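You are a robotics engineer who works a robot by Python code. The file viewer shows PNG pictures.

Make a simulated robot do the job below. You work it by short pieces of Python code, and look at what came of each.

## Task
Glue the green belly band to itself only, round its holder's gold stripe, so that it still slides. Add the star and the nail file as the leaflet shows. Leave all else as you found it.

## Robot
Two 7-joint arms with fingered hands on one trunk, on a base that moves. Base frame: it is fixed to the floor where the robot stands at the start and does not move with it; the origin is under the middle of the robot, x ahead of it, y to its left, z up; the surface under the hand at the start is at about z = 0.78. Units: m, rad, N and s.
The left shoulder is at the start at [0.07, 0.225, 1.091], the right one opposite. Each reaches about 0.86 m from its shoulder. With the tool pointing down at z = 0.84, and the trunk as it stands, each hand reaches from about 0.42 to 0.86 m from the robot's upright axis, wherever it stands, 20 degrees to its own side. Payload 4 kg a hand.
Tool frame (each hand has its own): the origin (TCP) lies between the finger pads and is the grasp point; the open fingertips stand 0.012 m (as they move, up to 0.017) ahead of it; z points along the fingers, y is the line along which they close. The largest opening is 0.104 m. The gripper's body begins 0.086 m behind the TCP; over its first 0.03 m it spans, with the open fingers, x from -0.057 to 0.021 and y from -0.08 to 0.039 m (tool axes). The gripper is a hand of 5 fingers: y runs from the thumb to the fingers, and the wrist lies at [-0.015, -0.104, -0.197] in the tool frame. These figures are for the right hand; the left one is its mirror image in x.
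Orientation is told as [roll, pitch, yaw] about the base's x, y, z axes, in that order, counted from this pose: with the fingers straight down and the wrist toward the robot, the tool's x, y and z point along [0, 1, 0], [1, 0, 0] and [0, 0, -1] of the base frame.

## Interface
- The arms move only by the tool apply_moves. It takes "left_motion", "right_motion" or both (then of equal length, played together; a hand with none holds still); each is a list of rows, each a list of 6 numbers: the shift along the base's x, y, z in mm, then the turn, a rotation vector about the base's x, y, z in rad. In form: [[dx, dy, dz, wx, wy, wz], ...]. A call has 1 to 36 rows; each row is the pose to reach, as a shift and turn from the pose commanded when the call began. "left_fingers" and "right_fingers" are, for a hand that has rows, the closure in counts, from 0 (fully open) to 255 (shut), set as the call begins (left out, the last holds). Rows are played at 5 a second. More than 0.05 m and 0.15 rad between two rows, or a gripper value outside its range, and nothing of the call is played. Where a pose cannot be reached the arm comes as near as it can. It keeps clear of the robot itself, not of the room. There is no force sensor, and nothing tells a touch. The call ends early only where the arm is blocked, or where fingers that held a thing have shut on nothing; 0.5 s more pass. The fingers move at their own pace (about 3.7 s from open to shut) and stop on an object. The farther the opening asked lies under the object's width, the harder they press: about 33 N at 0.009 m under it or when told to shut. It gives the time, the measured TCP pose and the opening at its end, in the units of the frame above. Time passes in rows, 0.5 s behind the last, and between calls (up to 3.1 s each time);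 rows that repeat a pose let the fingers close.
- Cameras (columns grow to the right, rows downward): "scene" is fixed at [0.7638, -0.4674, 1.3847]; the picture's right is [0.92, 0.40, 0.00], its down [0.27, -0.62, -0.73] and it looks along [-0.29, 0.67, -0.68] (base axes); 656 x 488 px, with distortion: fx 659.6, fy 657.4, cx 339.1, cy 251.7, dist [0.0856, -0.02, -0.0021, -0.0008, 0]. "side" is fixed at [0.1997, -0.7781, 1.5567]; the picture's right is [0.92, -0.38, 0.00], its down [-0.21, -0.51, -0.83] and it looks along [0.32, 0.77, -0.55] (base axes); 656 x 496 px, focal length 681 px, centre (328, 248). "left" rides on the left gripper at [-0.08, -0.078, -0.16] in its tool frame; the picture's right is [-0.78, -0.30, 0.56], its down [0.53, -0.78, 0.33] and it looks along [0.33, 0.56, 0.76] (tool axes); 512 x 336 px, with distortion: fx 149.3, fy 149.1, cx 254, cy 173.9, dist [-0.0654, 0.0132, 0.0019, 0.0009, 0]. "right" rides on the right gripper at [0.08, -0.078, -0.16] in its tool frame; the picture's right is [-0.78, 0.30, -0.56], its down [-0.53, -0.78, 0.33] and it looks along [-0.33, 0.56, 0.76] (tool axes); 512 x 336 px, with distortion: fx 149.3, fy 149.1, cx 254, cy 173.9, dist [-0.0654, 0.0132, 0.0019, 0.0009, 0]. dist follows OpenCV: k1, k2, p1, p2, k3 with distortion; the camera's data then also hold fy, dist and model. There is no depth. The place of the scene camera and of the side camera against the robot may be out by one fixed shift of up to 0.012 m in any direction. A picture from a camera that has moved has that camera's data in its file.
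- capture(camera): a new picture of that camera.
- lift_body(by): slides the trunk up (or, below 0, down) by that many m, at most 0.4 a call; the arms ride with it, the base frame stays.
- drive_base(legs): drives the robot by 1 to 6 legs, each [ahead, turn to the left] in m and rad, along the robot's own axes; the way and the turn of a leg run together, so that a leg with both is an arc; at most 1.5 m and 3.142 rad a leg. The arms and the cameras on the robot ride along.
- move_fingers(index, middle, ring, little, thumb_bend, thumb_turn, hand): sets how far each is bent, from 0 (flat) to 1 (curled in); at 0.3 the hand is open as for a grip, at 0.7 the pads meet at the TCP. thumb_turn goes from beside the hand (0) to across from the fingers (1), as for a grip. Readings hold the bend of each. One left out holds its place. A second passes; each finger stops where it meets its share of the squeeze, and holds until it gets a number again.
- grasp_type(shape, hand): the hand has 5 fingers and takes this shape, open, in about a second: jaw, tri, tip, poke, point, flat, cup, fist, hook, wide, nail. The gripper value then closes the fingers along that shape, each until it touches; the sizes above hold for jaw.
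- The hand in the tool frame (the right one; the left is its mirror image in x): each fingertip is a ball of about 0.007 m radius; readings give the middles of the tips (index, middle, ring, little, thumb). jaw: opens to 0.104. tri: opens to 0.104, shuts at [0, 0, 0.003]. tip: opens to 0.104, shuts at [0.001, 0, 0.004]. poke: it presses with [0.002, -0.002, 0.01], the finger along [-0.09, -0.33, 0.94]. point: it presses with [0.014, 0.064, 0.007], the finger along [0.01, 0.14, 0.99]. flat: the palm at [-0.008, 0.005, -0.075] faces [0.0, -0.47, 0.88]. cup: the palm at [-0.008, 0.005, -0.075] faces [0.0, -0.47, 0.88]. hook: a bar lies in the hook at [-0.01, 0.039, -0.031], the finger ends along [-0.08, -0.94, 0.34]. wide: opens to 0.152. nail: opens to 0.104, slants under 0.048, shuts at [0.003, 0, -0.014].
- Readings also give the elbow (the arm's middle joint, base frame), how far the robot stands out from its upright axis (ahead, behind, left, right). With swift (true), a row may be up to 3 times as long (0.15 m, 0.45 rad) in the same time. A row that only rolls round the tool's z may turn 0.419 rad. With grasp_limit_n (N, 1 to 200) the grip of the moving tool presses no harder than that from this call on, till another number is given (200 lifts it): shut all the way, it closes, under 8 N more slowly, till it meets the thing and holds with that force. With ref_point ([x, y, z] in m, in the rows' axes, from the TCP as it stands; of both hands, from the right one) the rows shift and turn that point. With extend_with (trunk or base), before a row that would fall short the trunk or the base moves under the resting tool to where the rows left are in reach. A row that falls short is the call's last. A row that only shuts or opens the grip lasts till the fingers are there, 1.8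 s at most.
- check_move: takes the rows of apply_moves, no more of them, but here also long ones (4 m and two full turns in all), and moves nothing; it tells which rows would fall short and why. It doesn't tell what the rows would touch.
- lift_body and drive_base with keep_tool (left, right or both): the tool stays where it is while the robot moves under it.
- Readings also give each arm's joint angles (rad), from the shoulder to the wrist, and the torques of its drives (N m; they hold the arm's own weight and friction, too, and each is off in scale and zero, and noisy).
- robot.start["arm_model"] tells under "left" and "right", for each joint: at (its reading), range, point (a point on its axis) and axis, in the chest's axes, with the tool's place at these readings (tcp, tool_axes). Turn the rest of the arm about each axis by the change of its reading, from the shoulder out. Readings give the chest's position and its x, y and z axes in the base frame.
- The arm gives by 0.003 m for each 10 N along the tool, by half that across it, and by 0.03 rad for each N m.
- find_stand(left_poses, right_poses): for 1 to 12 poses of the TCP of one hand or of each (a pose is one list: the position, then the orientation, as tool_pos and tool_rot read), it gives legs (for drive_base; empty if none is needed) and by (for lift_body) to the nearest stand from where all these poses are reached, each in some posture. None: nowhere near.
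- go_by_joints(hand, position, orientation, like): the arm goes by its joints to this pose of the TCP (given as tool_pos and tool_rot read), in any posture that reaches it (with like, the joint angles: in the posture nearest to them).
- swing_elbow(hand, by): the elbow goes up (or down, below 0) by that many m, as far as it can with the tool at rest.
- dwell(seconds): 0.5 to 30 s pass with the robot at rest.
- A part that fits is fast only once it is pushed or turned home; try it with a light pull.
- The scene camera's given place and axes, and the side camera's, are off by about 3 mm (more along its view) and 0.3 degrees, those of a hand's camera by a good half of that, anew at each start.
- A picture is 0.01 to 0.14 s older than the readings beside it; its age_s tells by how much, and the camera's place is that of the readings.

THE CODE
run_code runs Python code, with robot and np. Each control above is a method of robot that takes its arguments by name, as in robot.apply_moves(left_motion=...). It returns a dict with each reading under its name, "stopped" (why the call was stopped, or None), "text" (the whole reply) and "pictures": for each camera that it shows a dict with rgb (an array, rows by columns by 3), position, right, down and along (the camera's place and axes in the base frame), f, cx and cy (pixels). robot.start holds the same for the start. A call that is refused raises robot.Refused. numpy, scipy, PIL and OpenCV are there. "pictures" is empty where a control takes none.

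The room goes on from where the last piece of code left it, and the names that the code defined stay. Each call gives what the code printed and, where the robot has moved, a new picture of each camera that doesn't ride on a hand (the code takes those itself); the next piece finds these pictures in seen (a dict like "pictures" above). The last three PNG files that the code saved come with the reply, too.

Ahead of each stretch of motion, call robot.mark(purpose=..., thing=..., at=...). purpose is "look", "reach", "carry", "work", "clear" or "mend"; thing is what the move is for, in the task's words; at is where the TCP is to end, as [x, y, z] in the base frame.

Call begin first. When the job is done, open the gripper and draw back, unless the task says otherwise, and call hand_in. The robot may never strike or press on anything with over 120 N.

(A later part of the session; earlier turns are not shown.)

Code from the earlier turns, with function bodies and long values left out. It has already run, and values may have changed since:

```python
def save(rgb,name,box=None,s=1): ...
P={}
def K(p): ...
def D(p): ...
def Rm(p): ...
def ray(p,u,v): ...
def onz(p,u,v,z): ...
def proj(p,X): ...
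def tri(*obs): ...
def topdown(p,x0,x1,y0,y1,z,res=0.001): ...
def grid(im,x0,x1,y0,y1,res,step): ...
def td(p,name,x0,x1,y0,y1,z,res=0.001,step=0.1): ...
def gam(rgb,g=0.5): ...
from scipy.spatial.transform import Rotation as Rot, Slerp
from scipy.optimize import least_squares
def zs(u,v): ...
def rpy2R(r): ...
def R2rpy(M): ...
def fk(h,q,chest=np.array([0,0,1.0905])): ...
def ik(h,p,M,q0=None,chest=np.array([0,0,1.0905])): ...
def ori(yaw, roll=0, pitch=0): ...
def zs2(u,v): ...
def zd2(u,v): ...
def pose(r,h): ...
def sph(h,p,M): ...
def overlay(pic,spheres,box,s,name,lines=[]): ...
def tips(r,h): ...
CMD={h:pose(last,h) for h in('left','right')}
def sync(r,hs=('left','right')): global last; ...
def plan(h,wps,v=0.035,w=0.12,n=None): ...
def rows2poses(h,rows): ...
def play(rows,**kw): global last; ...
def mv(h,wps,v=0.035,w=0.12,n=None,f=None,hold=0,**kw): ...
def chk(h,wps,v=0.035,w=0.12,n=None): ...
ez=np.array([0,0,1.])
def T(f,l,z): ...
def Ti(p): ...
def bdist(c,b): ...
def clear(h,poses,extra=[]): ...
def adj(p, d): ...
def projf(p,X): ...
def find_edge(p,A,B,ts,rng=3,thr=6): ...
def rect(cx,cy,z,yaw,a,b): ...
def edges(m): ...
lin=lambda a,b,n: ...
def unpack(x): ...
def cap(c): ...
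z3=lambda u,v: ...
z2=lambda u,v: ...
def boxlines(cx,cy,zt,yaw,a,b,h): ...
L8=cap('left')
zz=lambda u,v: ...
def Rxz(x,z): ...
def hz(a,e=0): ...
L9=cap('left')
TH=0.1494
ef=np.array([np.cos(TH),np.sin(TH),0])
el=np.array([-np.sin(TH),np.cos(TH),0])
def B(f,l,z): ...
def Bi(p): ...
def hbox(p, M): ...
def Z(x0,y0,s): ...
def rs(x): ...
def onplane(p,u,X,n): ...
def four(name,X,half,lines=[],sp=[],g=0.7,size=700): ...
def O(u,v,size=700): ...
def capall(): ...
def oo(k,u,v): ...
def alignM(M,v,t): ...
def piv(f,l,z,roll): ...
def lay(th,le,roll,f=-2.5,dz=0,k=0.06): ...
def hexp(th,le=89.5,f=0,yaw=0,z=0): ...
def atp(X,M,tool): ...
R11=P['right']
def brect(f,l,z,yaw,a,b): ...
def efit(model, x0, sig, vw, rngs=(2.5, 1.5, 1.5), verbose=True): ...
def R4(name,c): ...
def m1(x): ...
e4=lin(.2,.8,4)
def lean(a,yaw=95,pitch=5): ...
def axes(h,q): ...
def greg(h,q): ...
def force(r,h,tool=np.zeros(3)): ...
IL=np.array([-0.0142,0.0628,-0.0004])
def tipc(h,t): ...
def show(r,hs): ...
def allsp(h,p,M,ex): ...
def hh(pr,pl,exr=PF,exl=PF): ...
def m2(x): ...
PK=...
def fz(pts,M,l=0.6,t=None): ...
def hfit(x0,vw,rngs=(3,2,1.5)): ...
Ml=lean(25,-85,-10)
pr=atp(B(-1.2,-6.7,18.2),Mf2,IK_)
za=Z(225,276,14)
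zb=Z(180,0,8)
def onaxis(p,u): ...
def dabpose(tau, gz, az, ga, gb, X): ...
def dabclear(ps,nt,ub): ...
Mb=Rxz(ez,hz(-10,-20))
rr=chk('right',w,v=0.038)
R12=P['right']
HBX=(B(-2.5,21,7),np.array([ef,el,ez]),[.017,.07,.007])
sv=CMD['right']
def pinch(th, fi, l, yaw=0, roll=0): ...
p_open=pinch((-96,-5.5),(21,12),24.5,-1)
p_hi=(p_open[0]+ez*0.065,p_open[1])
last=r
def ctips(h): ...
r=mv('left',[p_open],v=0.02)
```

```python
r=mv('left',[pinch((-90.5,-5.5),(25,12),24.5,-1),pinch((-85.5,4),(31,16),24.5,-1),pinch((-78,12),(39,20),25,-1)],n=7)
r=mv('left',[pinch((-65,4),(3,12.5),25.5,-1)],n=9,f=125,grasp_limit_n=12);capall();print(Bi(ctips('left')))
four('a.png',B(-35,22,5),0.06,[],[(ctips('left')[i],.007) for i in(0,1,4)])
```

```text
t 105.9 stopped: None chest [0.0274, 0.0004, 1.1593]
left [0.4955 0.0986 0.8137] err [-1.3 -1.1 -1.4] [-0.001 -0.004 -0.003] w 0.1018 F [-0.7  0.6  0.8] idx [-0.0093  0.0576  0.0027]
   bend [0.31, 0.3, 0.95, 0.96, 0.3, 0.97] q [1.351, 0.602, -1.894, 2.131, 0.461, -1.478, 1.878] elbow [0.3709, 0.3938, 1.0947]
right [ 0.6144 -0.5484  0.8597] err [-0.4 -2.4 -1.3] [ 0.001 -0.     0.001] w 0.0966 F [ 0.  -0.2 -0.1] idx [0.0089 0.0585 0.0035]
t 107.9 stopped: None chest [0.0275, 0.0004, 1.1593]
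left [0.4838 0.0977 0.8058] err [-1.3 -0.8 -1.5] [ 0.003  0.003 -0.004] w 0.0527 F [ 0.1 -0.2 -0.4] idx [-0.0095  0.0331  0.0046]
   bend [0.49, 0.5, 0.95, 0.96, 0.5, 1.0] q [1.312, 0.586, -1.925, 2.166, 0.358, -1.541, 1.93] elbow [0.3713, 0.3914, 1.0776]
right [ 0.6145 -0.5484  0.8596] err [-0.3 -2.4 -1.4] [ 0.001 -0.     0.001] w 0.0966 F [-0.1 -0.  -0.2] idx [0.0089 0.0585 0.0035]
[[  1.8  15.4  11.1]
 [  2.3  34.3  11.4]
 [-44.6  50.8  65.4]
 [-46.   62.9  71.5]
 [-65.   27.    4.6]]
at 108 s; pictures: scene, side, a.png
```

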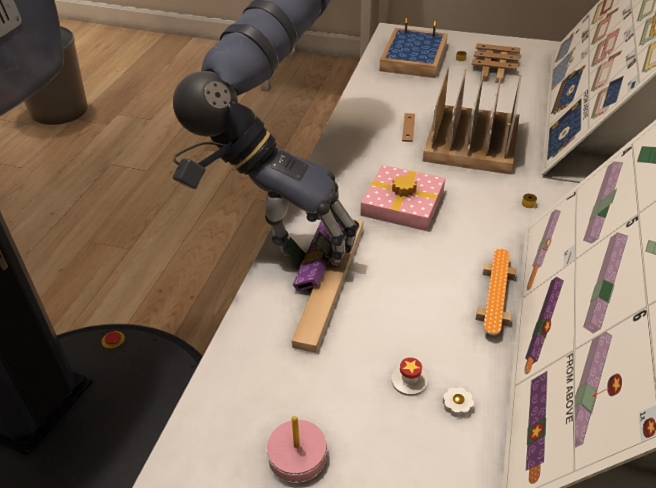

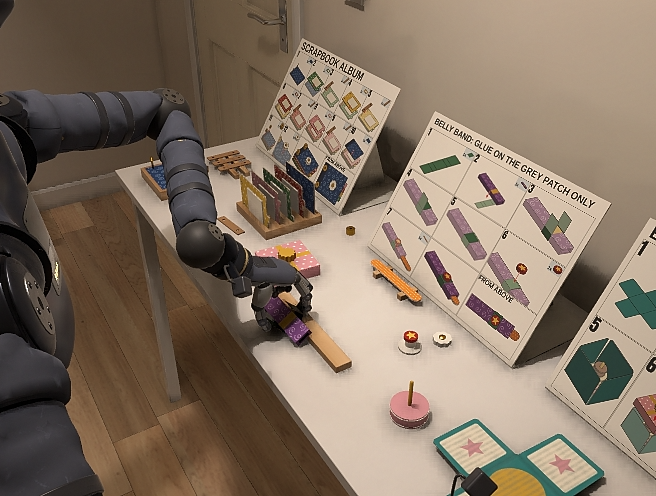

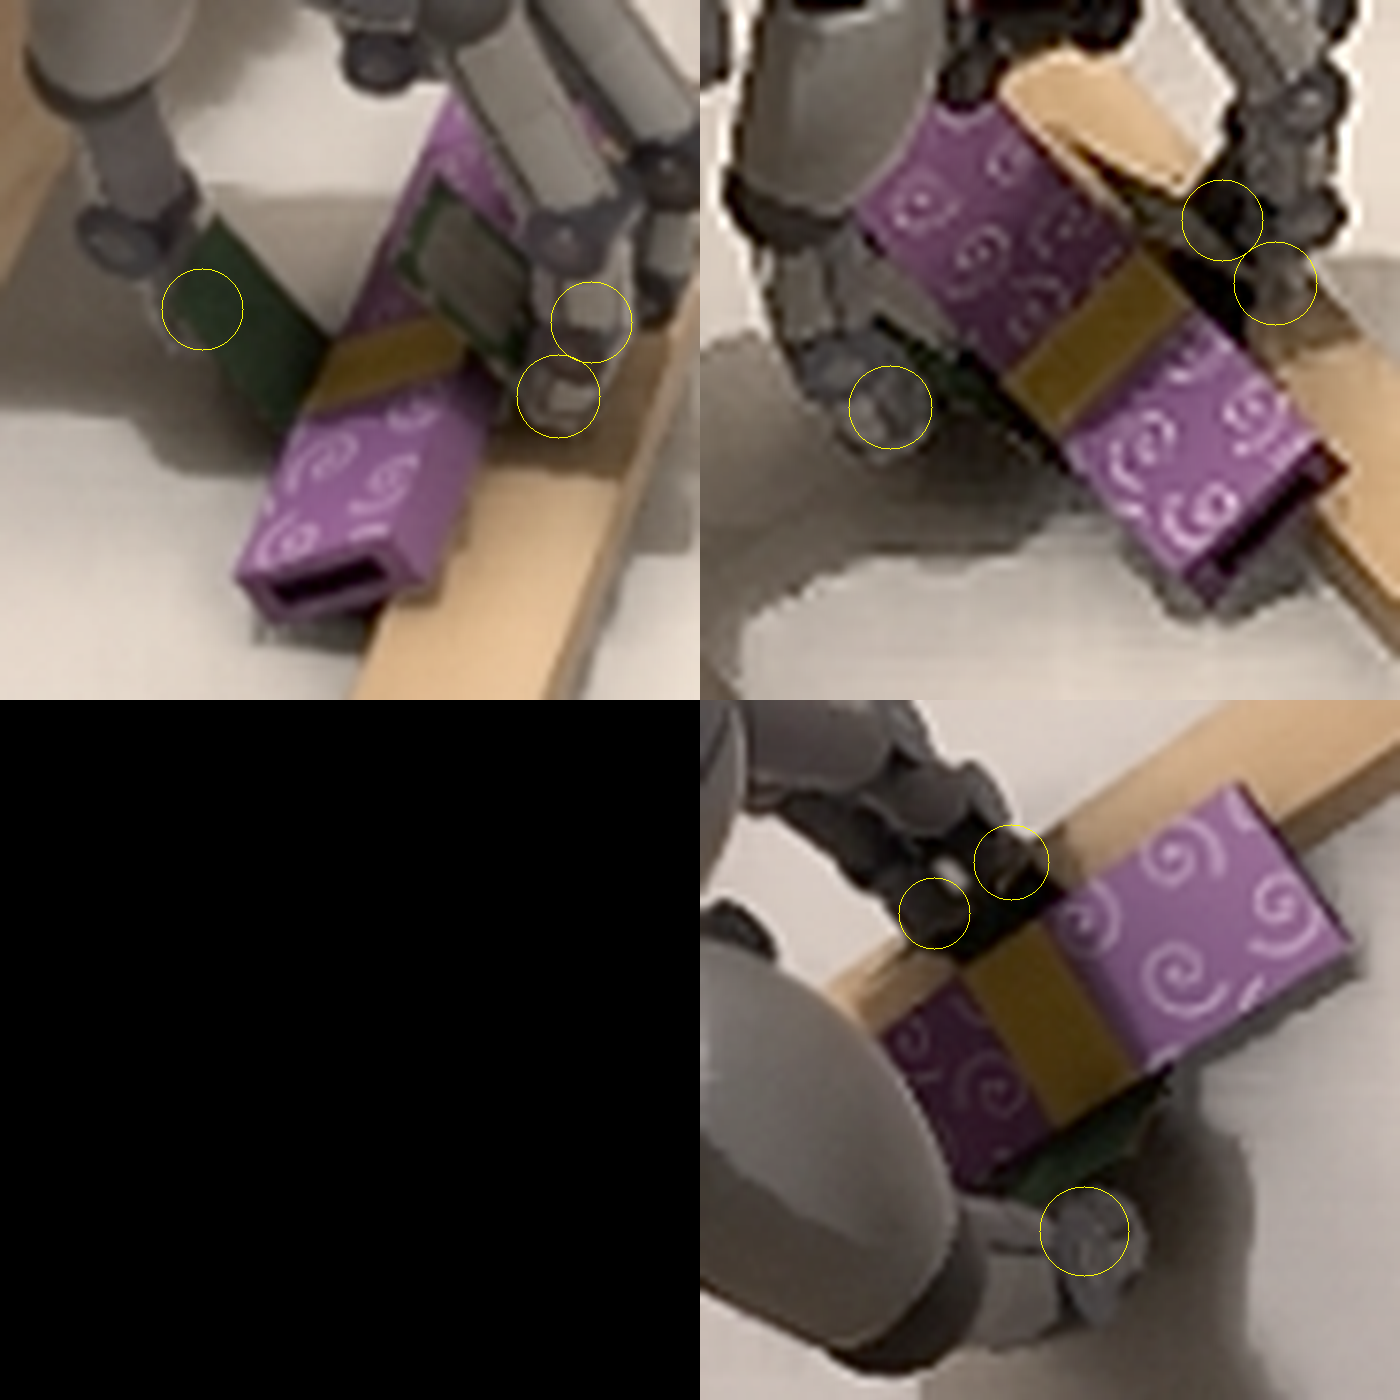

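```python
for n,us in dict(open_near_top=[(233,574),(1183,572),(1352,942)],open_far_top=[(380,528),(1320,440),(1232,788)],open_near_bot=[(275,625),(1210,607)],open_far_bot=[(425,583),(1348,470)],stripe_nR=[(305,412),(1060,440),(1145,1067)],stripe_fR=[(1195,312),(1042,922)],nearL=[(218,215),(878,320)]).items():
    X,e=tri(*[O(*u) for u in us]);print(n,Bi(X),np.round(e,4))
```

```text
open_near_top [-41.7 -29.7   0.2] [0.001  0.0007 0.0015]
open_far_top [-15.8 -28.1  15.9] [0.0009 0.0014 0.0011]
open_near_bot [-35.1 -27.4 -11.4] [0.0001 0.0001]
open_far_bot [ -8.8 -27.6   6. ] [0.0001 0.0001]
stripe_nR [-42.1  10.6  -0.5] [0.0012 0.0001 0.001 ]
stripe_fR [-15.1  13.   13. ] [0.0005 0.0005]
nearL [-63.6  33.6  19.3] [0.0012 0.0012]
at 108 s; pictures: none, as the robot has not moved
```

```python
r=mv('left',[pinch((-58,-5.3),(5.3,16.5),24.5,-1)],n=4)
r=mv('left',[pinch((-48.8,-5.3),(-5.8,13.6),24.5,-1)],n=4,f=255,hold=1);capall();print(Bi(ctips('left')),r['left_fingertips'])
four('a.png',B(-25,22,5),0.06,[],[(ctips('left')[i],.007) for i in(0,1,4)])
```

```text
t 111.4 stopped: None chest [0.0258, -0.0006, 1.1606]
left [0.4861 0.0959 0.8028] err [-3.3 -1.9 -1.7] [ 0.    -0.    -0.004] w 0.0522 F [-1.2  0.3  2.4] idx [-0.0095  0.0331  0.0046]
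   bend [0.49, 0.5, 0.95, 0.96, 0.5, 1.0] q [1.264, 0.536, -2.028, 2.173, 0.082, -1.67, 2.035] elbow [0.372, 0.3811, 1.0676]
right [ 0.6141 -0.5485  0.86  ] err [-0.7 -2.4 -1. ] [ 0.001 -0.     0.001] w 0.0966 F [-0.  -0.1  0. ] idx [0.0089 0.0585 0.0035]
t 112.9 stopped: None chest [0.0262, -0.0005, 1.1605]
left [0.486  0.0947 0.8012] err [-2.3 -3.1 -1.8] [-0.001 -0.002 -0.002] w 0.0292 F [-1.2  0.4  2.8] idx [-0.0091  0.0197  0.0044]
   bend [0.59, 0.6, 0.96, 0.98, 0.57, 1.0] q [1.232, 0.511, -2.066, 2.164, -0.031, -1.735, 2.063] elbow [0.3752, 0.3694, 1.0524]
right [ 0.6143 -0.5484  0.8597] err [-0.5 -2.4 -1.3] [ 0.001 -0.     0.001] w 0.0966 F [-0.  -0.1 -0.2] idx [0.0089 0.0585 0.0035]
[[ -9.   15.1  11.1]
 [ -8.4  33.3  12.4]
 [-57.5  49.9  57.1]
 [-61.   61.   62.5]
 [-49.6  24.7  -5.4]] [[-0.0091, 0.0197, 0.0044], [0.0091, 0.0205, 0.0033], [0.0249, -0.0067, -0.0575], [0.0359, -0.008, -0.0639], [-0.0002, -0.0243, 0.0031]]
at 113 s; pictures: scene, side, a.png
```

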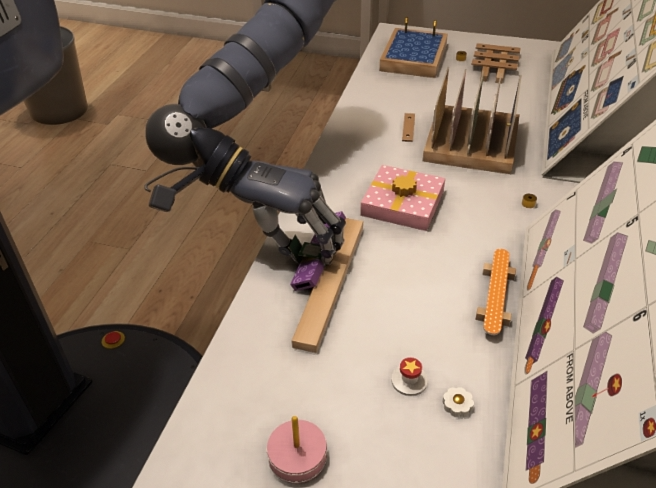

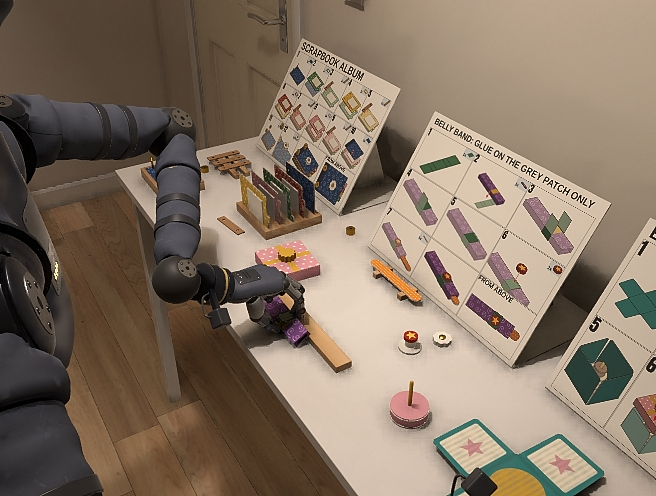

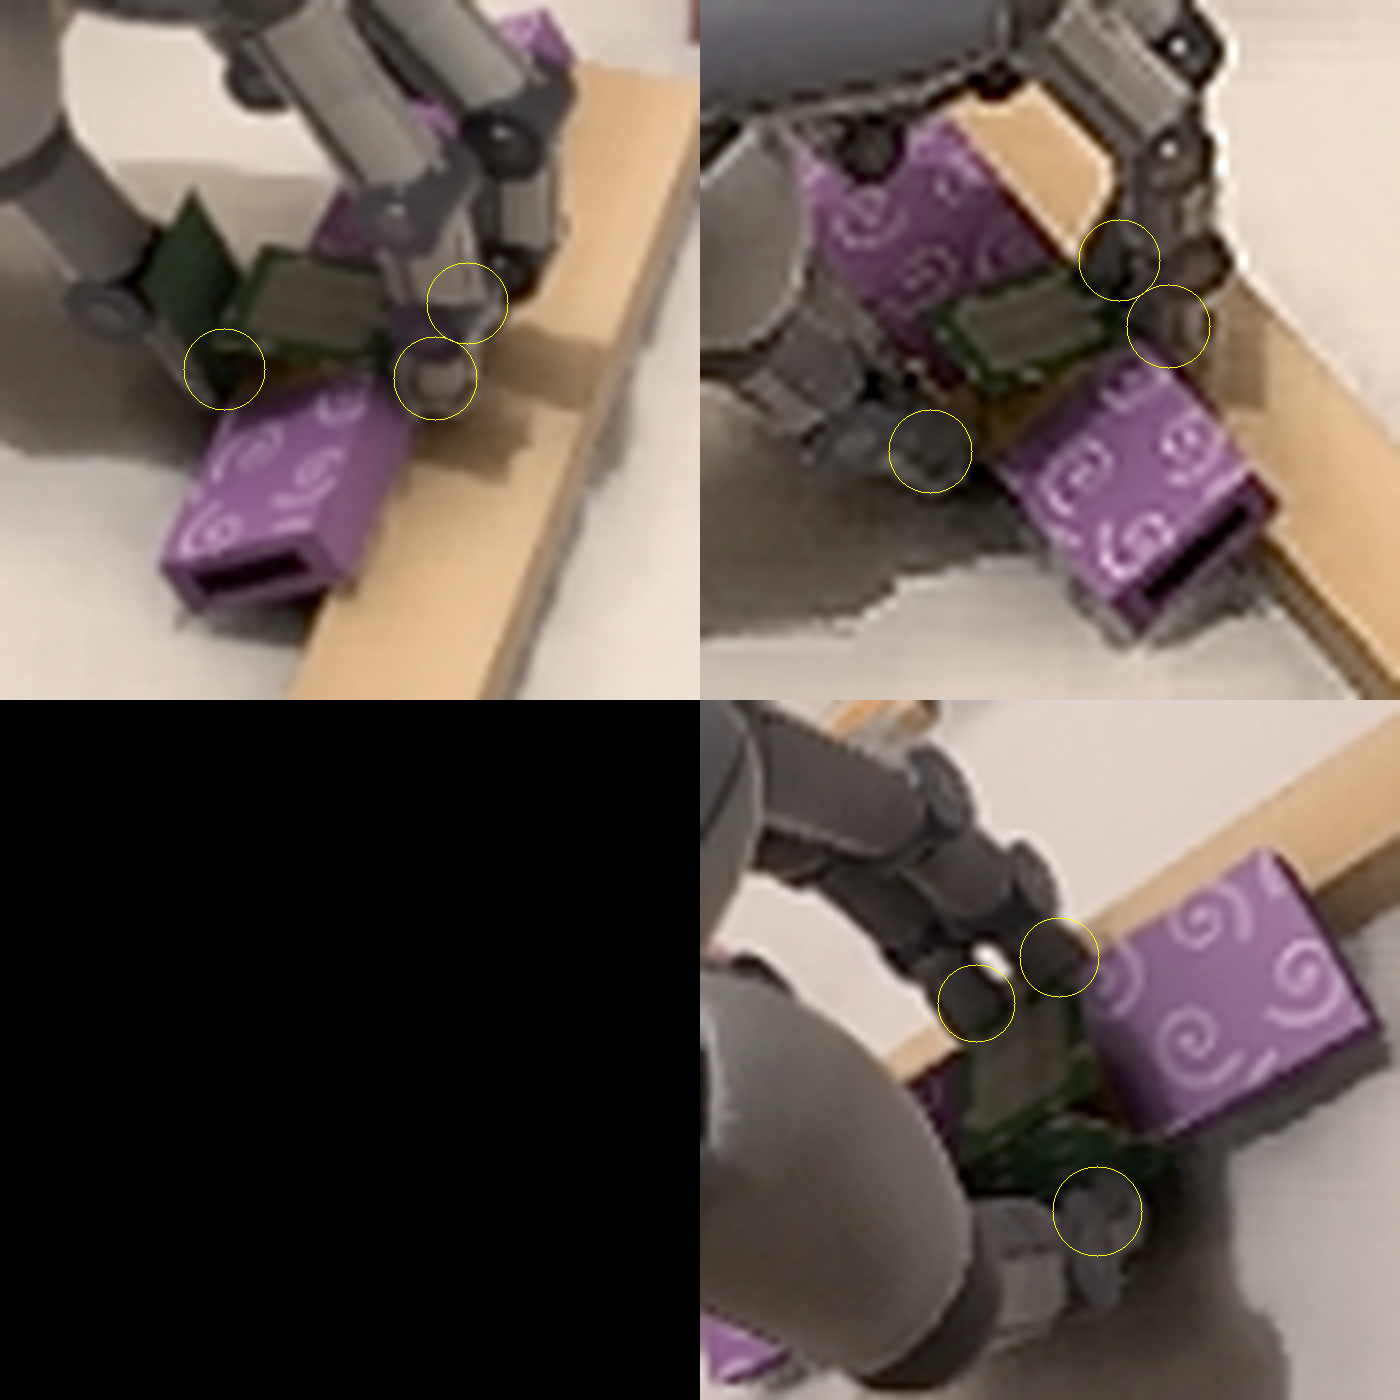

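```python
def fitH(ob,x0):
    def rs(x):
        M=Rot.from_euler('ZYX',x[3:6]).as_matrix()
        return np.concatenate([projf(p,x[:3]+M@(np.array(k)*[.1402,.016,.0122]))[0]-u for p,k,u in ob])
    s=least_squares(rs,x0,loss='soft_l1');M=Rot.from_euler('ZYX',s.x[3:6]).as_matrix()
    print('open end',Bi(s.x[:3]),'closed end',Bi(s.x[:3]+M[:,0]*.1402),'yaw,sag,roll',(np.degrees(s.x[3:6])-[np.degrees(TH)+90,0,0]).round(1),'rms',s.fun.std().round(2));return s.x[:3],M
Hq,Hw=fitH([oo((0,1,1),160,565),oo((0,-1,1),306,530),oo((0,1,0),195,612),oo((0,-1,0),345,585),oo((1,-1,1),546,10),oo((0,1,1),1112,598),oo((0,-1,1),1252,472),oo((0,1,0),1138,635),oo((0,-1,0),1280,508),oo((0,-1,1),1262,847),oo((0,1,1),1372,1015)],np.r_[B(-25,-28,-4),TH+np.pi/2,0,-0.5])
pg,Mg_=CMD['left'];Hp=Mg_.T@(Hq-pg);Hm=Mg_.T@Hw
def holdpose(f,l,z,roll=0,yaw=0,sag=0):
    W=Rot.from_euler('ZYX',[TH+np.pi/2+np.radians(yaw),np.radians(sag),np.radians(roll)]).as_matrix();M=W@Hm.T
    return (B(f,l,z)-W[:,0]*0.0502-M@Hp,M)
r=mv('left',[holdpose(-23,20,8,-22),holdpose(-10,9,11,-6),holdpose(2,0,5,0)],v=0.009,w=0.06);capall();print(r['left_fingertips'])
def hbox(p,M):
    c=lambda a,b,h:p+M@np.array([a,b,h]);t=[c(0,-.016,.0122),c(.1402,-.016,.0122),c(.1402,.016,.0122),c(0,.016,.0122)];bt=[x-M[:,2]*.0122 for x in t]
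    return [t+[t[0]],bt+[bt[0]]]+[[t[i],bt[i]] for i in range(4)]
p,M=CMD['left'];four('a.png',B(0,15,10),0.08,hbox(p+M@Hp,M@Hm))
```

```text
open end [-25.2 -27.3  -4.7] closed end [-23.2 112.8  -6.1] yaw,sag,roll [ -0.8   0.6 -30.6] rms 0.54
t 118.1 stopped: None chest [0.0266, -0.0003, 1.1598]
left [0.5243 0.0792 0.8106] err [-0.1 -1.1 -3. ] [-0.005  0.002 -0.002] w 0.0288 F [ 0.5 -0.  -0.8] idx [-0.0091  0.0197  0.0044]
   bend [0.6, 0.61, 1.0, 1.0, 0.57, 1.0] q [1.368, 0.539, -1.784, 1.923, 0.756, -1.375, 1.691] elbow [0.3808, 0.3803, 1.0963]
right [ 0.6145 -0.5484  0.8597] err [-0.3 -2.4 -1.3] [ 0.001 -0.     0.001] w 0.0966 F [-0.1 -0.1 -0.3] idx [0.0089 0.0585 0.0035]
[[-0.0091, 0.0197, 0.0044], [0.0073, 0.0203, 0.0047], [0.0254, -0.0041, -0.0648], [0.0371, -0.005, -0.0699], [-0.0016, -0.0244, 0.0025]]
at 119 s; pictures: scene, side, a.png
```

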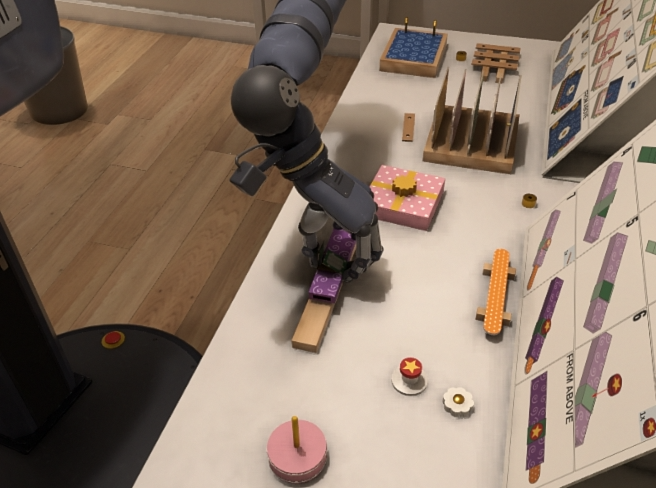

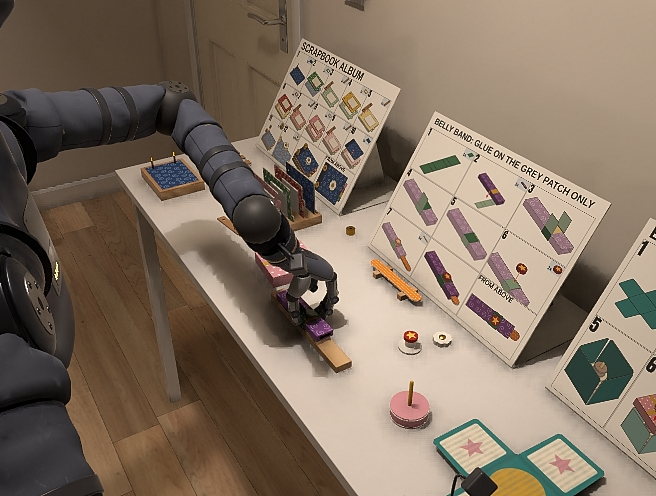

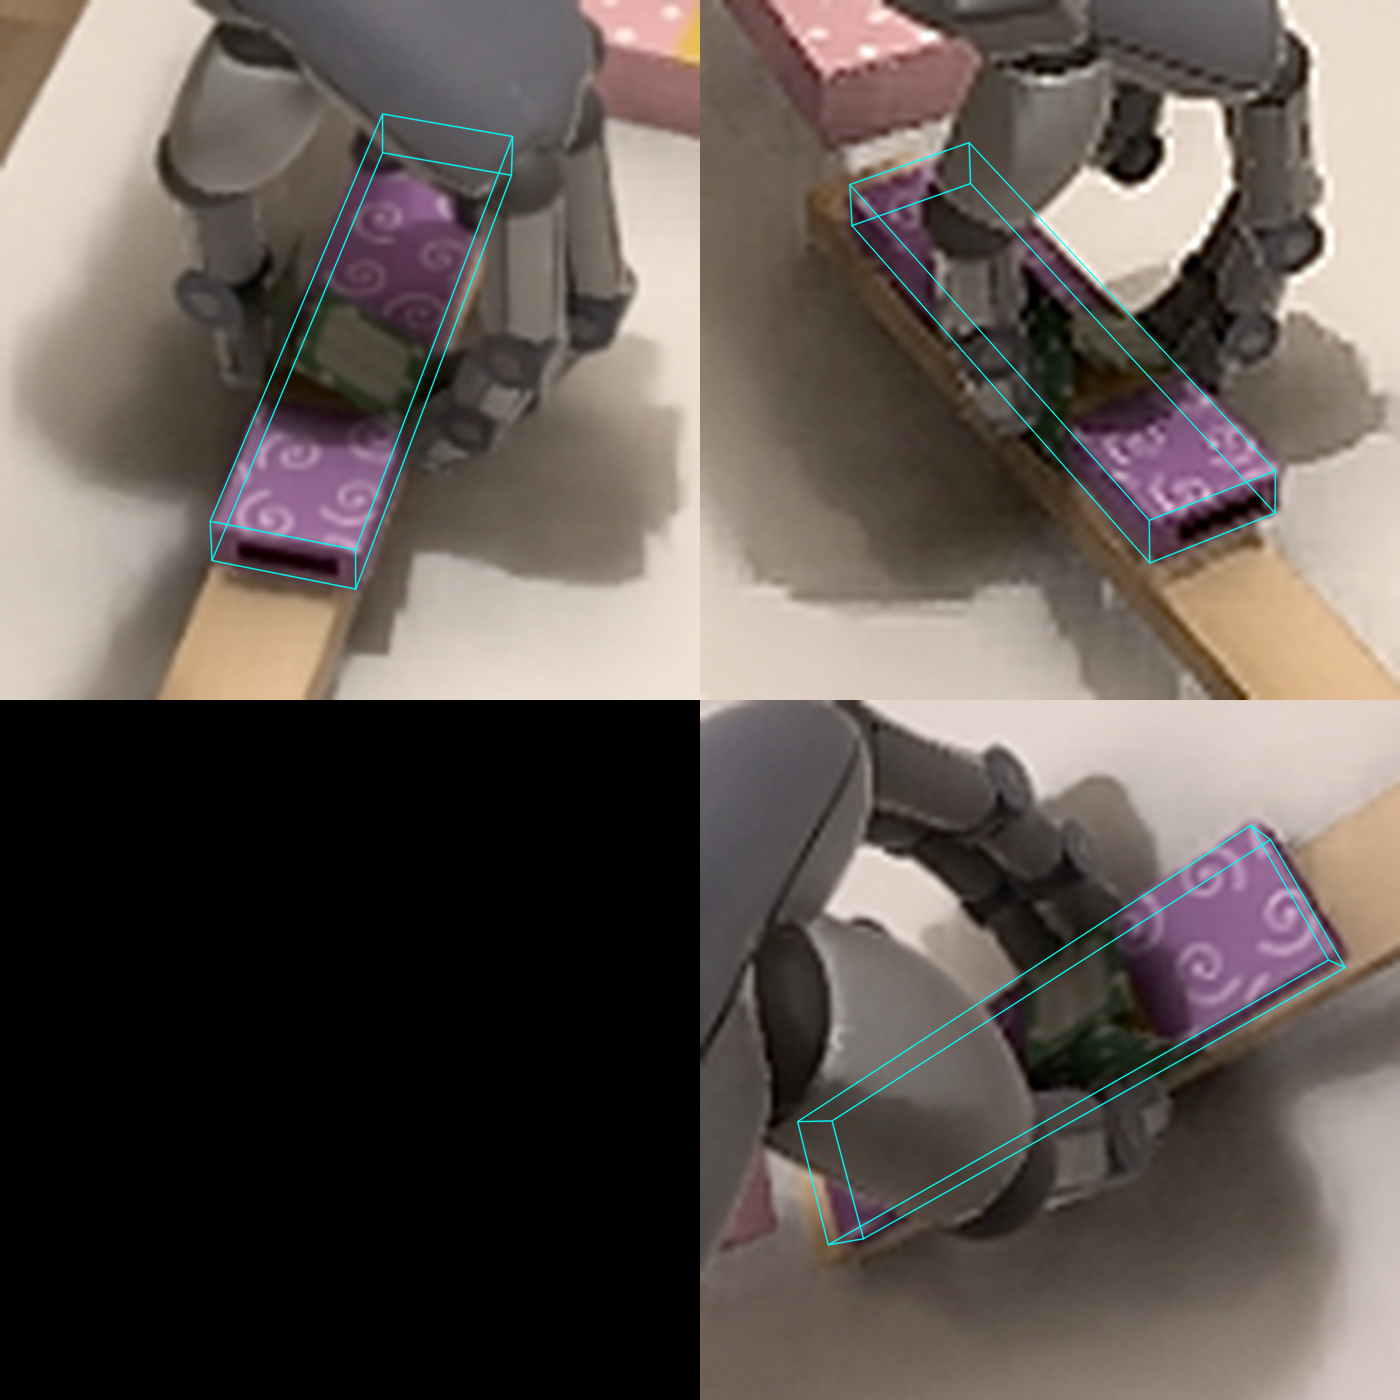

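```python
r=mv('left',[holdpose(1.2,0,1.6,0)],n=3)
p,M=CMD['left']
robot.mark(purpose='clear',thing='holder',at=(p+ez*0.06).tolist())
rows=np.r_[np.zeros((7,6)),plan('left',[p+ez*0.03-ef*0.002,(p+ez*0.07+el*0.01,ori(-10,-5,2))],n=7)]
r=play({'left':rows},left_fingers=40,grasp_limit_n=200)
ph=atp(B(40,12,68),Ml,IL)
robot.mark(purpose='reach',thing='green belly band',at=atp(B(38,9,26),Ml,IL)[0].tolist())
r=robot.grasp_type(shape='point',hand='left')
r=mv('left',[ph,atp(B(42,10,40),Ml,IL)]);capall();print(r['left_fingertips'])
four('a.png',B(5,10,15),0.07,[],[(ctips('left')[0],.006)])
```

```text
t 121.4 stopped: None chest [0.0265, -0.0003, 1.1598]
left [0.5231 0.0791 0.807 ] err [-0.5 -1.  -3.2] [-0.005  0.002 -0.002] w 0.0279 F [-0.   0.1  0.7] idx [-0.0091  0.0197  0.0044]
   bend [0.6, 0.6, 1.0, 1.0, 0.57, 1.0] q [1.361, 0.538, -1.787, 1.922, 0.747, -1.372, 1.696] elbow [0.3833, 0.3783, 1.0962]
right [ 0.6145 -0.5484  0.8597] err [-0.3 -2.4 -1.3] [ 0.001 -0.     0.001] w 0.0966 F [-0.1  0.  -0.1] idx [0.0089 0.0585 0.0035]
t 125.8 stopped: None chest [0.0266, -0.0004, 1.1594]
left [0.5201 0.0894 0.8782] err [-1.9 -0.4 -2. ] [-0.001 -0.006 -0.003] w 0.0872 F [-0.9  0.8  1. ] idx [-0.0081  0.0507  0.0043]
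   bend [0.37, 0.36, 0.95, 0.96, 0.36, 0.98] q [1.471, 0.749, -1.737, 2.105, 0.792, -1.154, 1.403] elbow [0.3498, 0.4343, 1.1317]
right [ 0.6145 -0.5485  0.8596] err [-0.3 -2.5 -1.4] [ 0.001 -0.     0.001] w 0.0966 F [-0.1  0.2 -0.2] idx [0.0089 0.0585 0.0035]
Traceback (most recent call last):
  File "code79", line 10, in <module>
    r=mv('left',[ph,atp(B(42,10,40),Ml,IL)]);capall();print(r['left_fingertips'])
  File "code9", line 41, in mv
    return play({h:rows},**kw)
  File "code9", line 31, in play
    r=robot.apply_moves(**{h+'_motion':np.array(x).tolist() for h,x in rows.items()},**kw)
Refused: row 3 steps farther than a row can; nothing moved
at 128 s; pictures: scene, side
```

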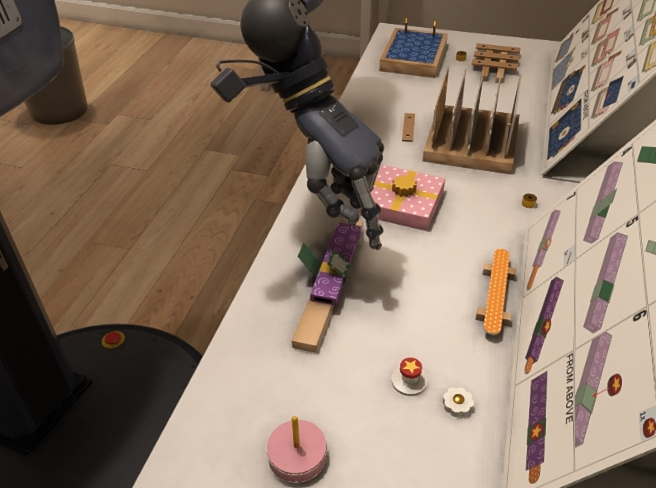

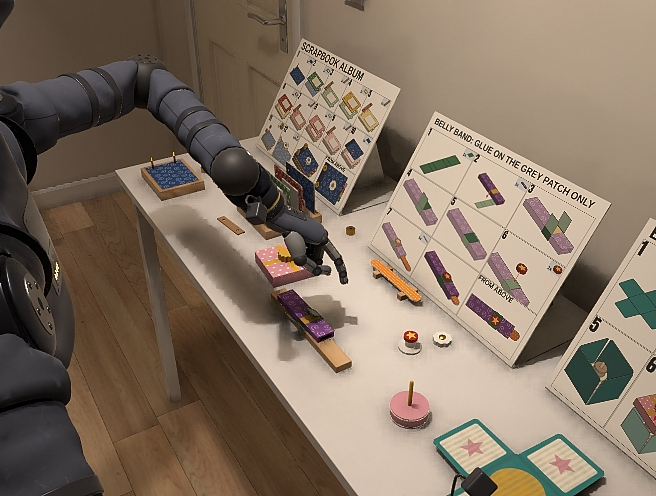

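```python
_plan=plan
def plan(h,wps,v=0.035,w=0.12,n=None):
    rows=_plan(h,wps,v,w,n)
    while n is None:
        a=np.r_[np.zeros((1,6)),rows];R_=Rot.from_rotvec(a[:,3:])
        if np.linalg.norm(np.diff(a[:,:3],axis=0),axis=1).max()<48 and (R_[1:]*R_[:-1].inv()).magnitude().max()<0.145: break
        rows=_plan(h,wps,v,w,len(rows)+1)
    return rows
last=r;capall();four('a.png',B(0,5,15),0.06,g=0.55)
```

```text
at 130 s; pictures: a.png
```

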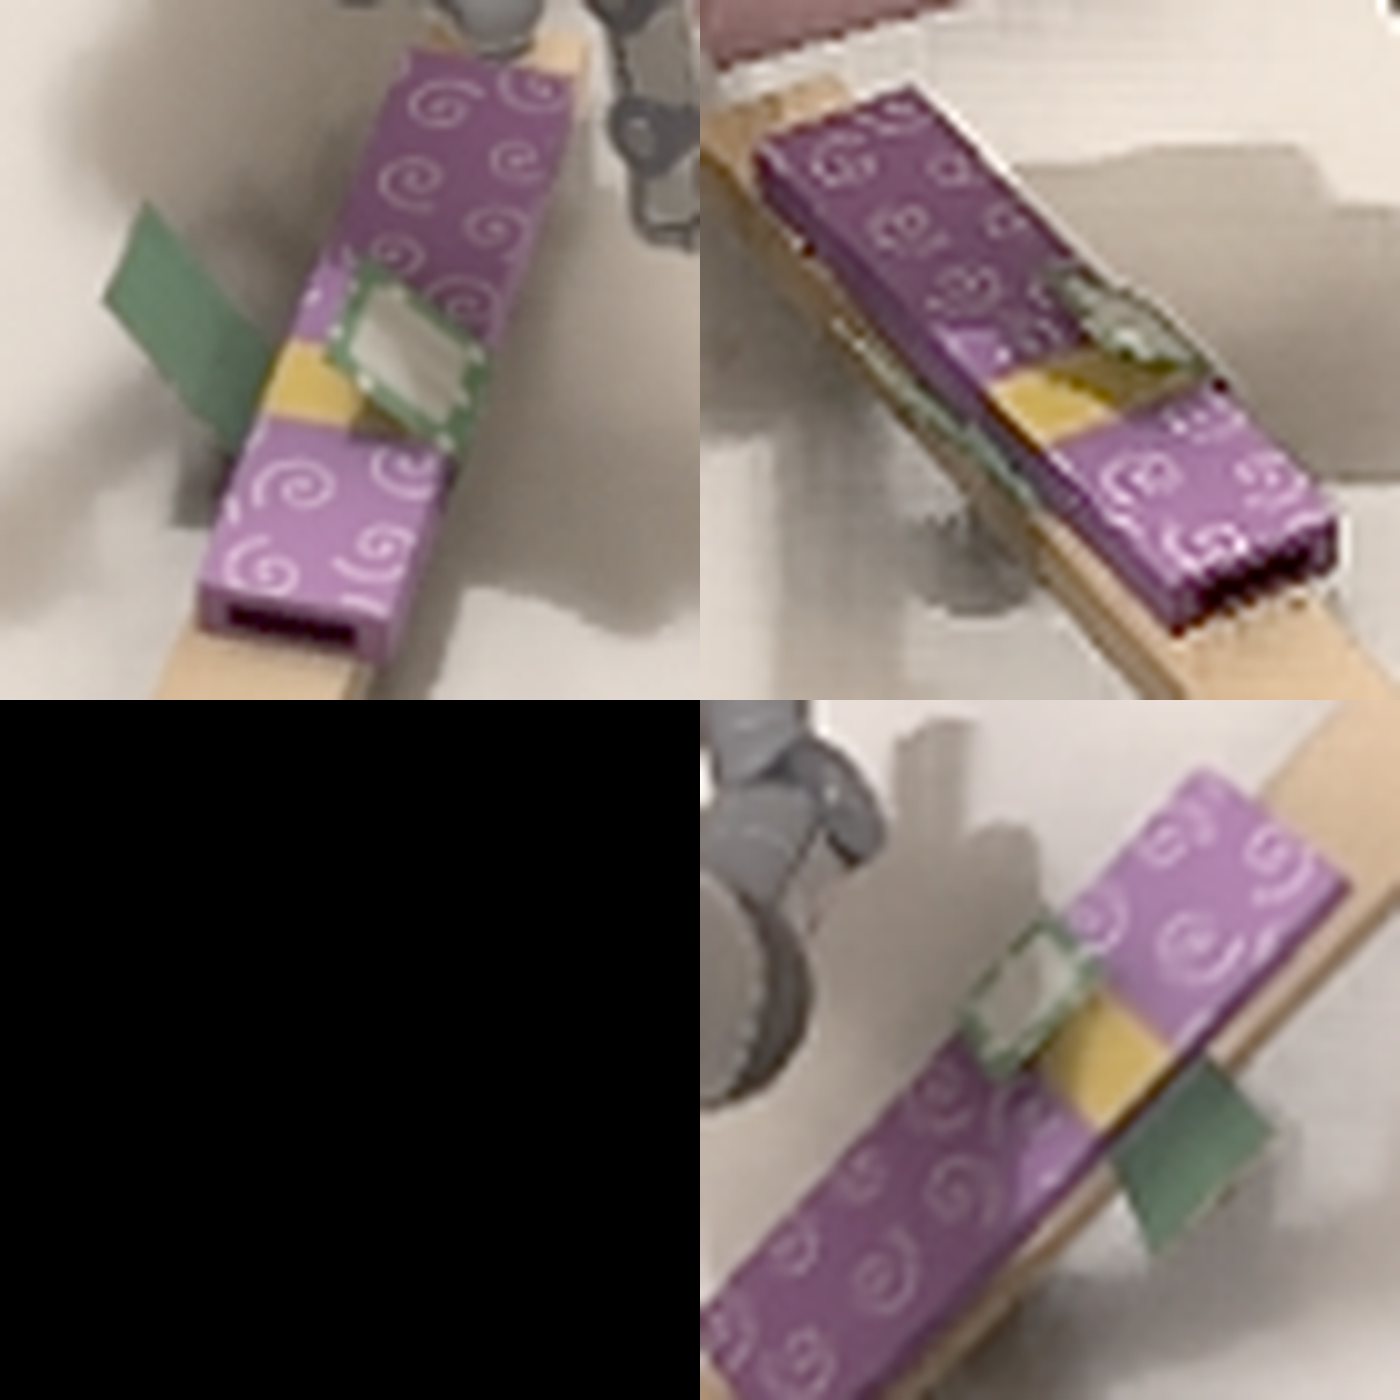

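```python
for n,us in dict(near_end_L=[(145,197),(1158,1260)],near_end_R=[(101,302),(1277,1130)],flap_end_L=[(365,255),(1000,1085),(1042,268)],flap_end_R=[(323,352),(1103,965)],crease_L=[(492,350),(956,1012),(1148,298)],crease_R=[(453,452),(1045,912),(1228,378)]).items():
    X,e=tri(*[O(*u) for u in us]);print(n,Bi(X),np.round(e,4))
HX=hfit([3,18.5,0],[(P['scene'],dict(hold0=e4,hold2=e4,hold3=np.r_[lin(.03,.45,6),lin(.78,.96,5)],st0=lin(.1,.4,3)),False),(P['side'],dict(hold2=lin(.2,.9,3),hold1=np.r_[lin(.03,.2,3),lin(.55,.95,6)]),False)])
```

```text
near_end_L [-38.5  11.4  36.9] [0.0002 0.0002]
near_end_R [-37.7 -14.1  36. ] [0.0003 0.0003]
flap_end_L [-0.1 12.4 30.9] [0.0008 0.0008 0.0013]
flap_end_R [ -0.2 -12.9  32.9] [0.0002 0.0002]
crease_L [21.6 12.9 14.6] [0.0003 0.0004 0.0003]
crease_R [ 22.1 -11.7  14.3] [0.0007 0.0006 0.0007]
big [(1, 'hold2', 0.5)] 
cam [[-0.  0. -0. -0. -0. -0.]
 [-0. -0.  0.  0. -0.  0.]]
holder f,l,yaw [ 3.25 19.49  1.08] f at band 3.63
at 130 s; pictures: none, as the robot has not moved
```

```python
robot.mark(purpose='work',thing='green belly band',at=atp(B(6.5,9,22),Ml,IL)[0].tolist())
r=mv('left',[atp(B(22,10,55),Ml,IL),atp(B(16,9,36),Ml,IL)]);print(r['left_fingertips'][0],tipc('left',IL))
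IL=np.array(r['left_fingertips'][0])*0.5+0.5*IL
r=mv('left',[atp(B(13,9,28),Ml,IL),atp(B(6.5,9,22.5),Ml,IL)],n=5);capall()
four('a.png',B(3,0,15),0.05,[],[(ctips('left')[0],.006)])
```

```text
t 134.3 stopped: None chest [0.0268, -0.0005, 1.1603]
left [0.5352 0.1508 0.8118] err [-1.5 -0.2 -2.1] [ 0.002 -0.     0.001] w 0.0959 F [-0.3  0.1  0.2] idx [-0.0122  0.062   0.0001]
   bend [0.29, 1.0, 1.0, 1.0, 0.98, 0.87] q [1.152, 0.702, -1.478, 1.18, 2.318, -1.223, -1.121] elbow [0.3403, 0.4234, 1.0539]
right [ 0.6145 -0.5484  0.8597] err [-0.3 -2.4 -1.3] [ 0.001 -0.     0.001] w 0.0966 F [-0.  -0.  -0.2] idx [0.0089 0.0585 0.0035]
[-0.0122, 0.062, 0.0001] [16.  9. 36.]
t 136.0 stopped: None chest [0.0267, -0.0011, 1.1597]
left [0.5271 0.1477 0.7986] err [ 0.3 -1.7 -2.6] [ 0.002 -0.001 -0.001] w 0.0959 F [-0.1  0.1  0.1] idx [-0.0122  0.062   0.0001]
   bend [0.29, 1.0, 1.0, 1.0, 0.98, 0.87] q [1.138, 0.71, -1.506, 1.204, 2.327, -1.187, -1.136] elbow [0.3369, 0.4235, 1.0501]
right [ 0.6143 -0.5486  0.8591] err [-0.5 -2.5 -1.9] [0.001 0.002 0.001] w 0.0966 F [ 0.3 -0.1 -0.5] idx [0.0089 0.0585 0.0035]
at 136 s; pictures: scene, side, a.png
```

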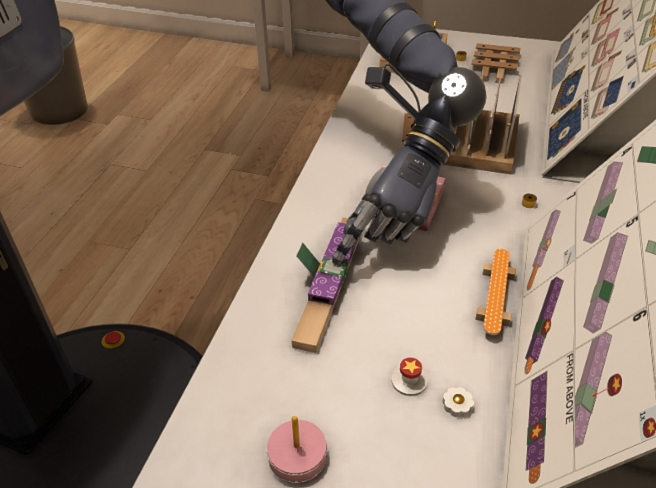

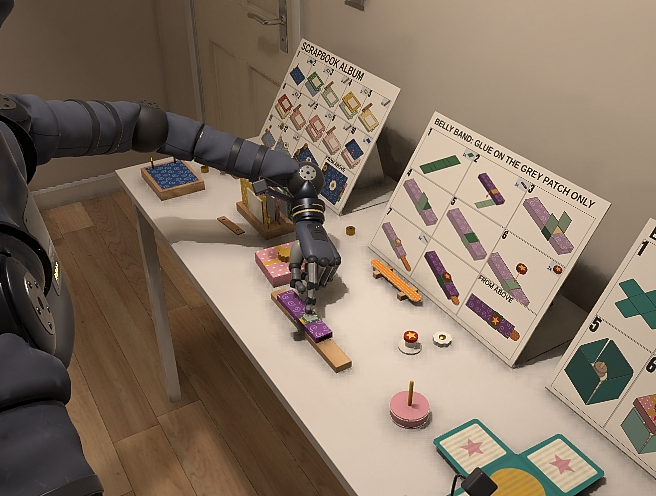

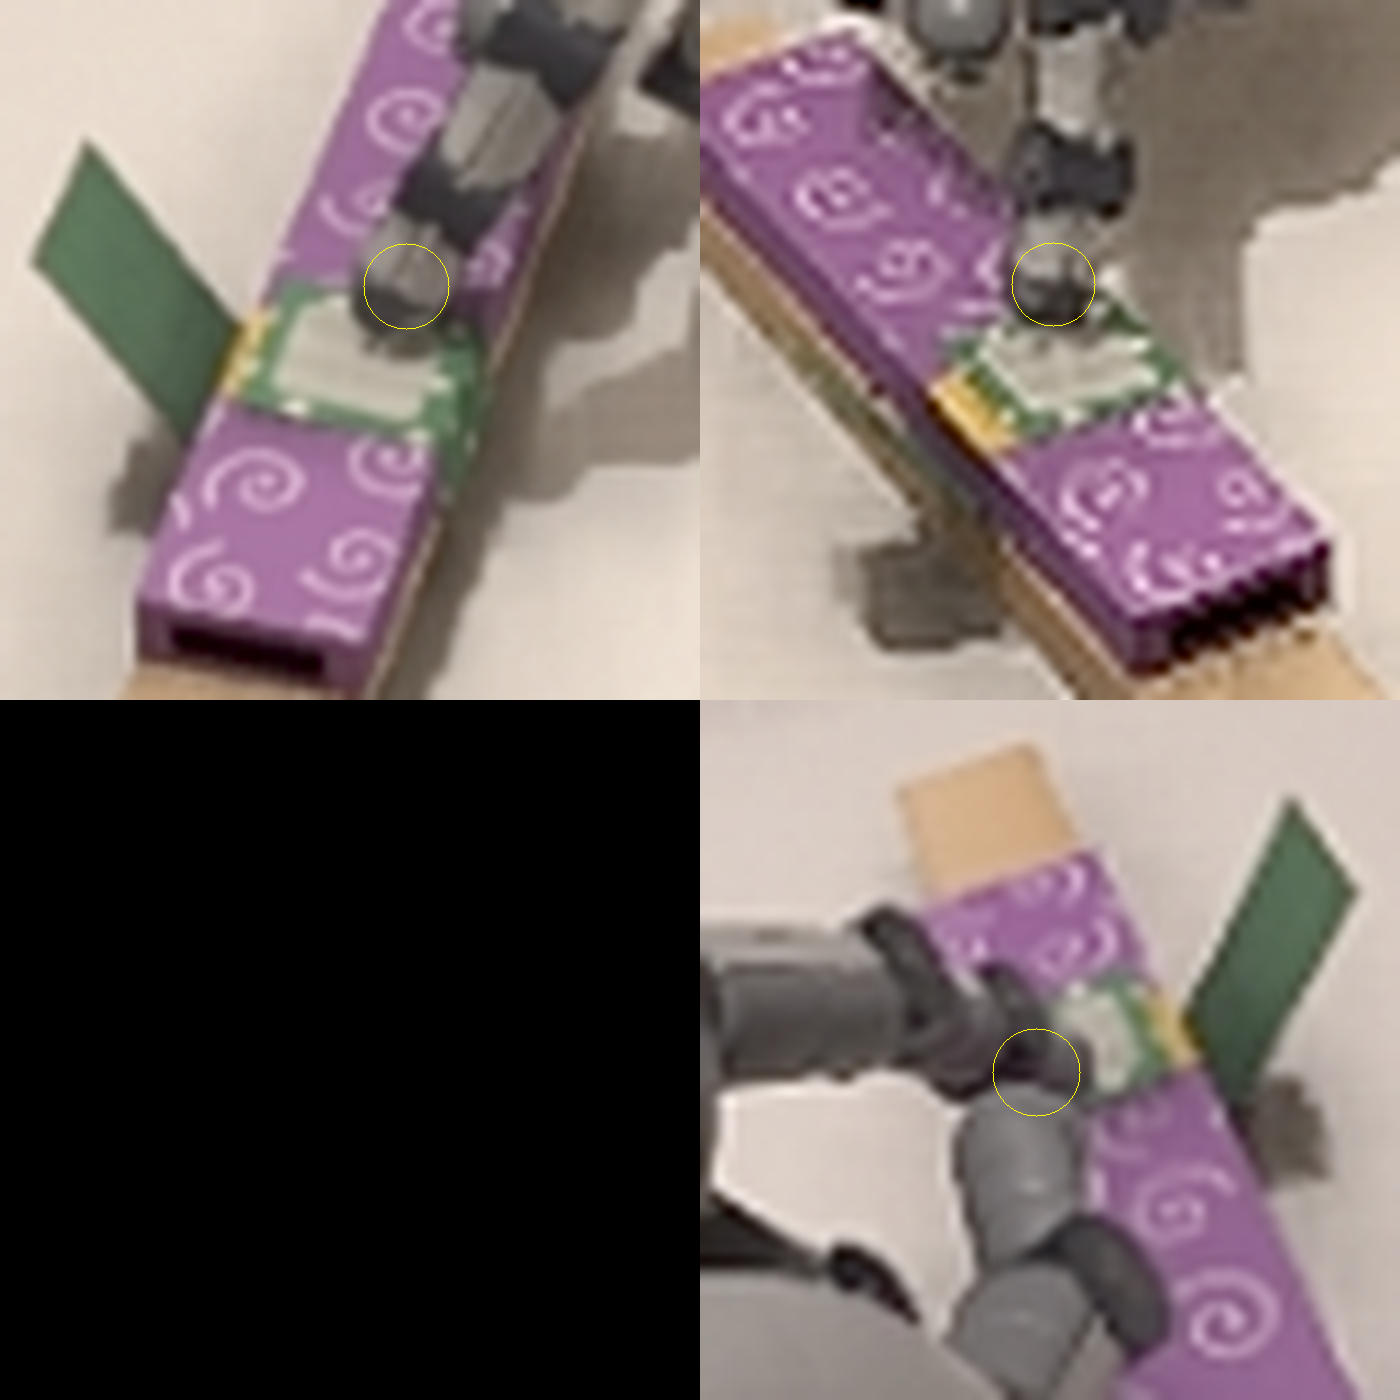

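```python
zc=Z(190,130,8)
GT,e=tri((R11,*za(838,615)),(L9,*zb(310,347)),(L8,*zz(302,658)),(R12,*zc(66,509)));print(GT,e)
for u in[(340,615),(250,735),(215,560),(150,630)]: print(onaxis(R12,zc(*u)))
print('tier2',onz(R12,*zc(595,413),0.797))
HX=hfit([1.5,19.5,1],[(P['scene'],dict(hold0=e4,hold3=np.r_[lin(.25,.5,4),lin(.78,.96,5)]),False),(P['side'],dict(hold2=lin(.2,.9,3),hold1=np.r_[lin(.03,.2,3)]),False)])
print('patch',[Bi(onz(*O(*u),B(0,0,15)[2])) for u in[(305,295),(268,390),(415,425),(445,360)]])
gb_=np.array([GT[0],GT[1]+0.0015,0.8265])-Mb[:,2]*0.003
rr=chk('right',[gb_-hz(-10)*0.03+ez*0.005,gb_],v=0.015)
```

```text
[ 0.6906 -0.5571  0.8919] [0.001562115879135592, 0.000440328530516028, 0.0005731333186394365, 0.0012406153613643285]
(np.float64(0.826), 0.0144)
(np.float64(0.8272), 0.0167)
(np.float64(0.8595), 0.0077)
(np.float64(0.8618), 0.0104)
tier2 [ 0.6434 -0.6359  0.797 ]
big [(1, 'hold2', 0.42)] 
cam [[ 0.  0. -0. -0.  0. -0.]
 [-0. -0. -0.  0. -0.  0.]]
holder f,l,yaw [ 1.57 19.21 -0.16] f at band 1.52
patch [array([-7.9, 10.8, 15. ]), array([-7.5, -9.1, 15. ]), array([ 13.9, -10.4,  15. ]), array([14.6,  3.1, 15. ])]
8 every row is in reach
right fingertips at the last pose, as now bent (base frame): [[0.683, -0.615, 0.833], [0.679, -0.615, 0.817], [0.63, -0.54, 0.821], [0.62, -0.536, 0.812], [0.699, -0.499, 0.826]]
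at 138 s; pictures: scene, side
```

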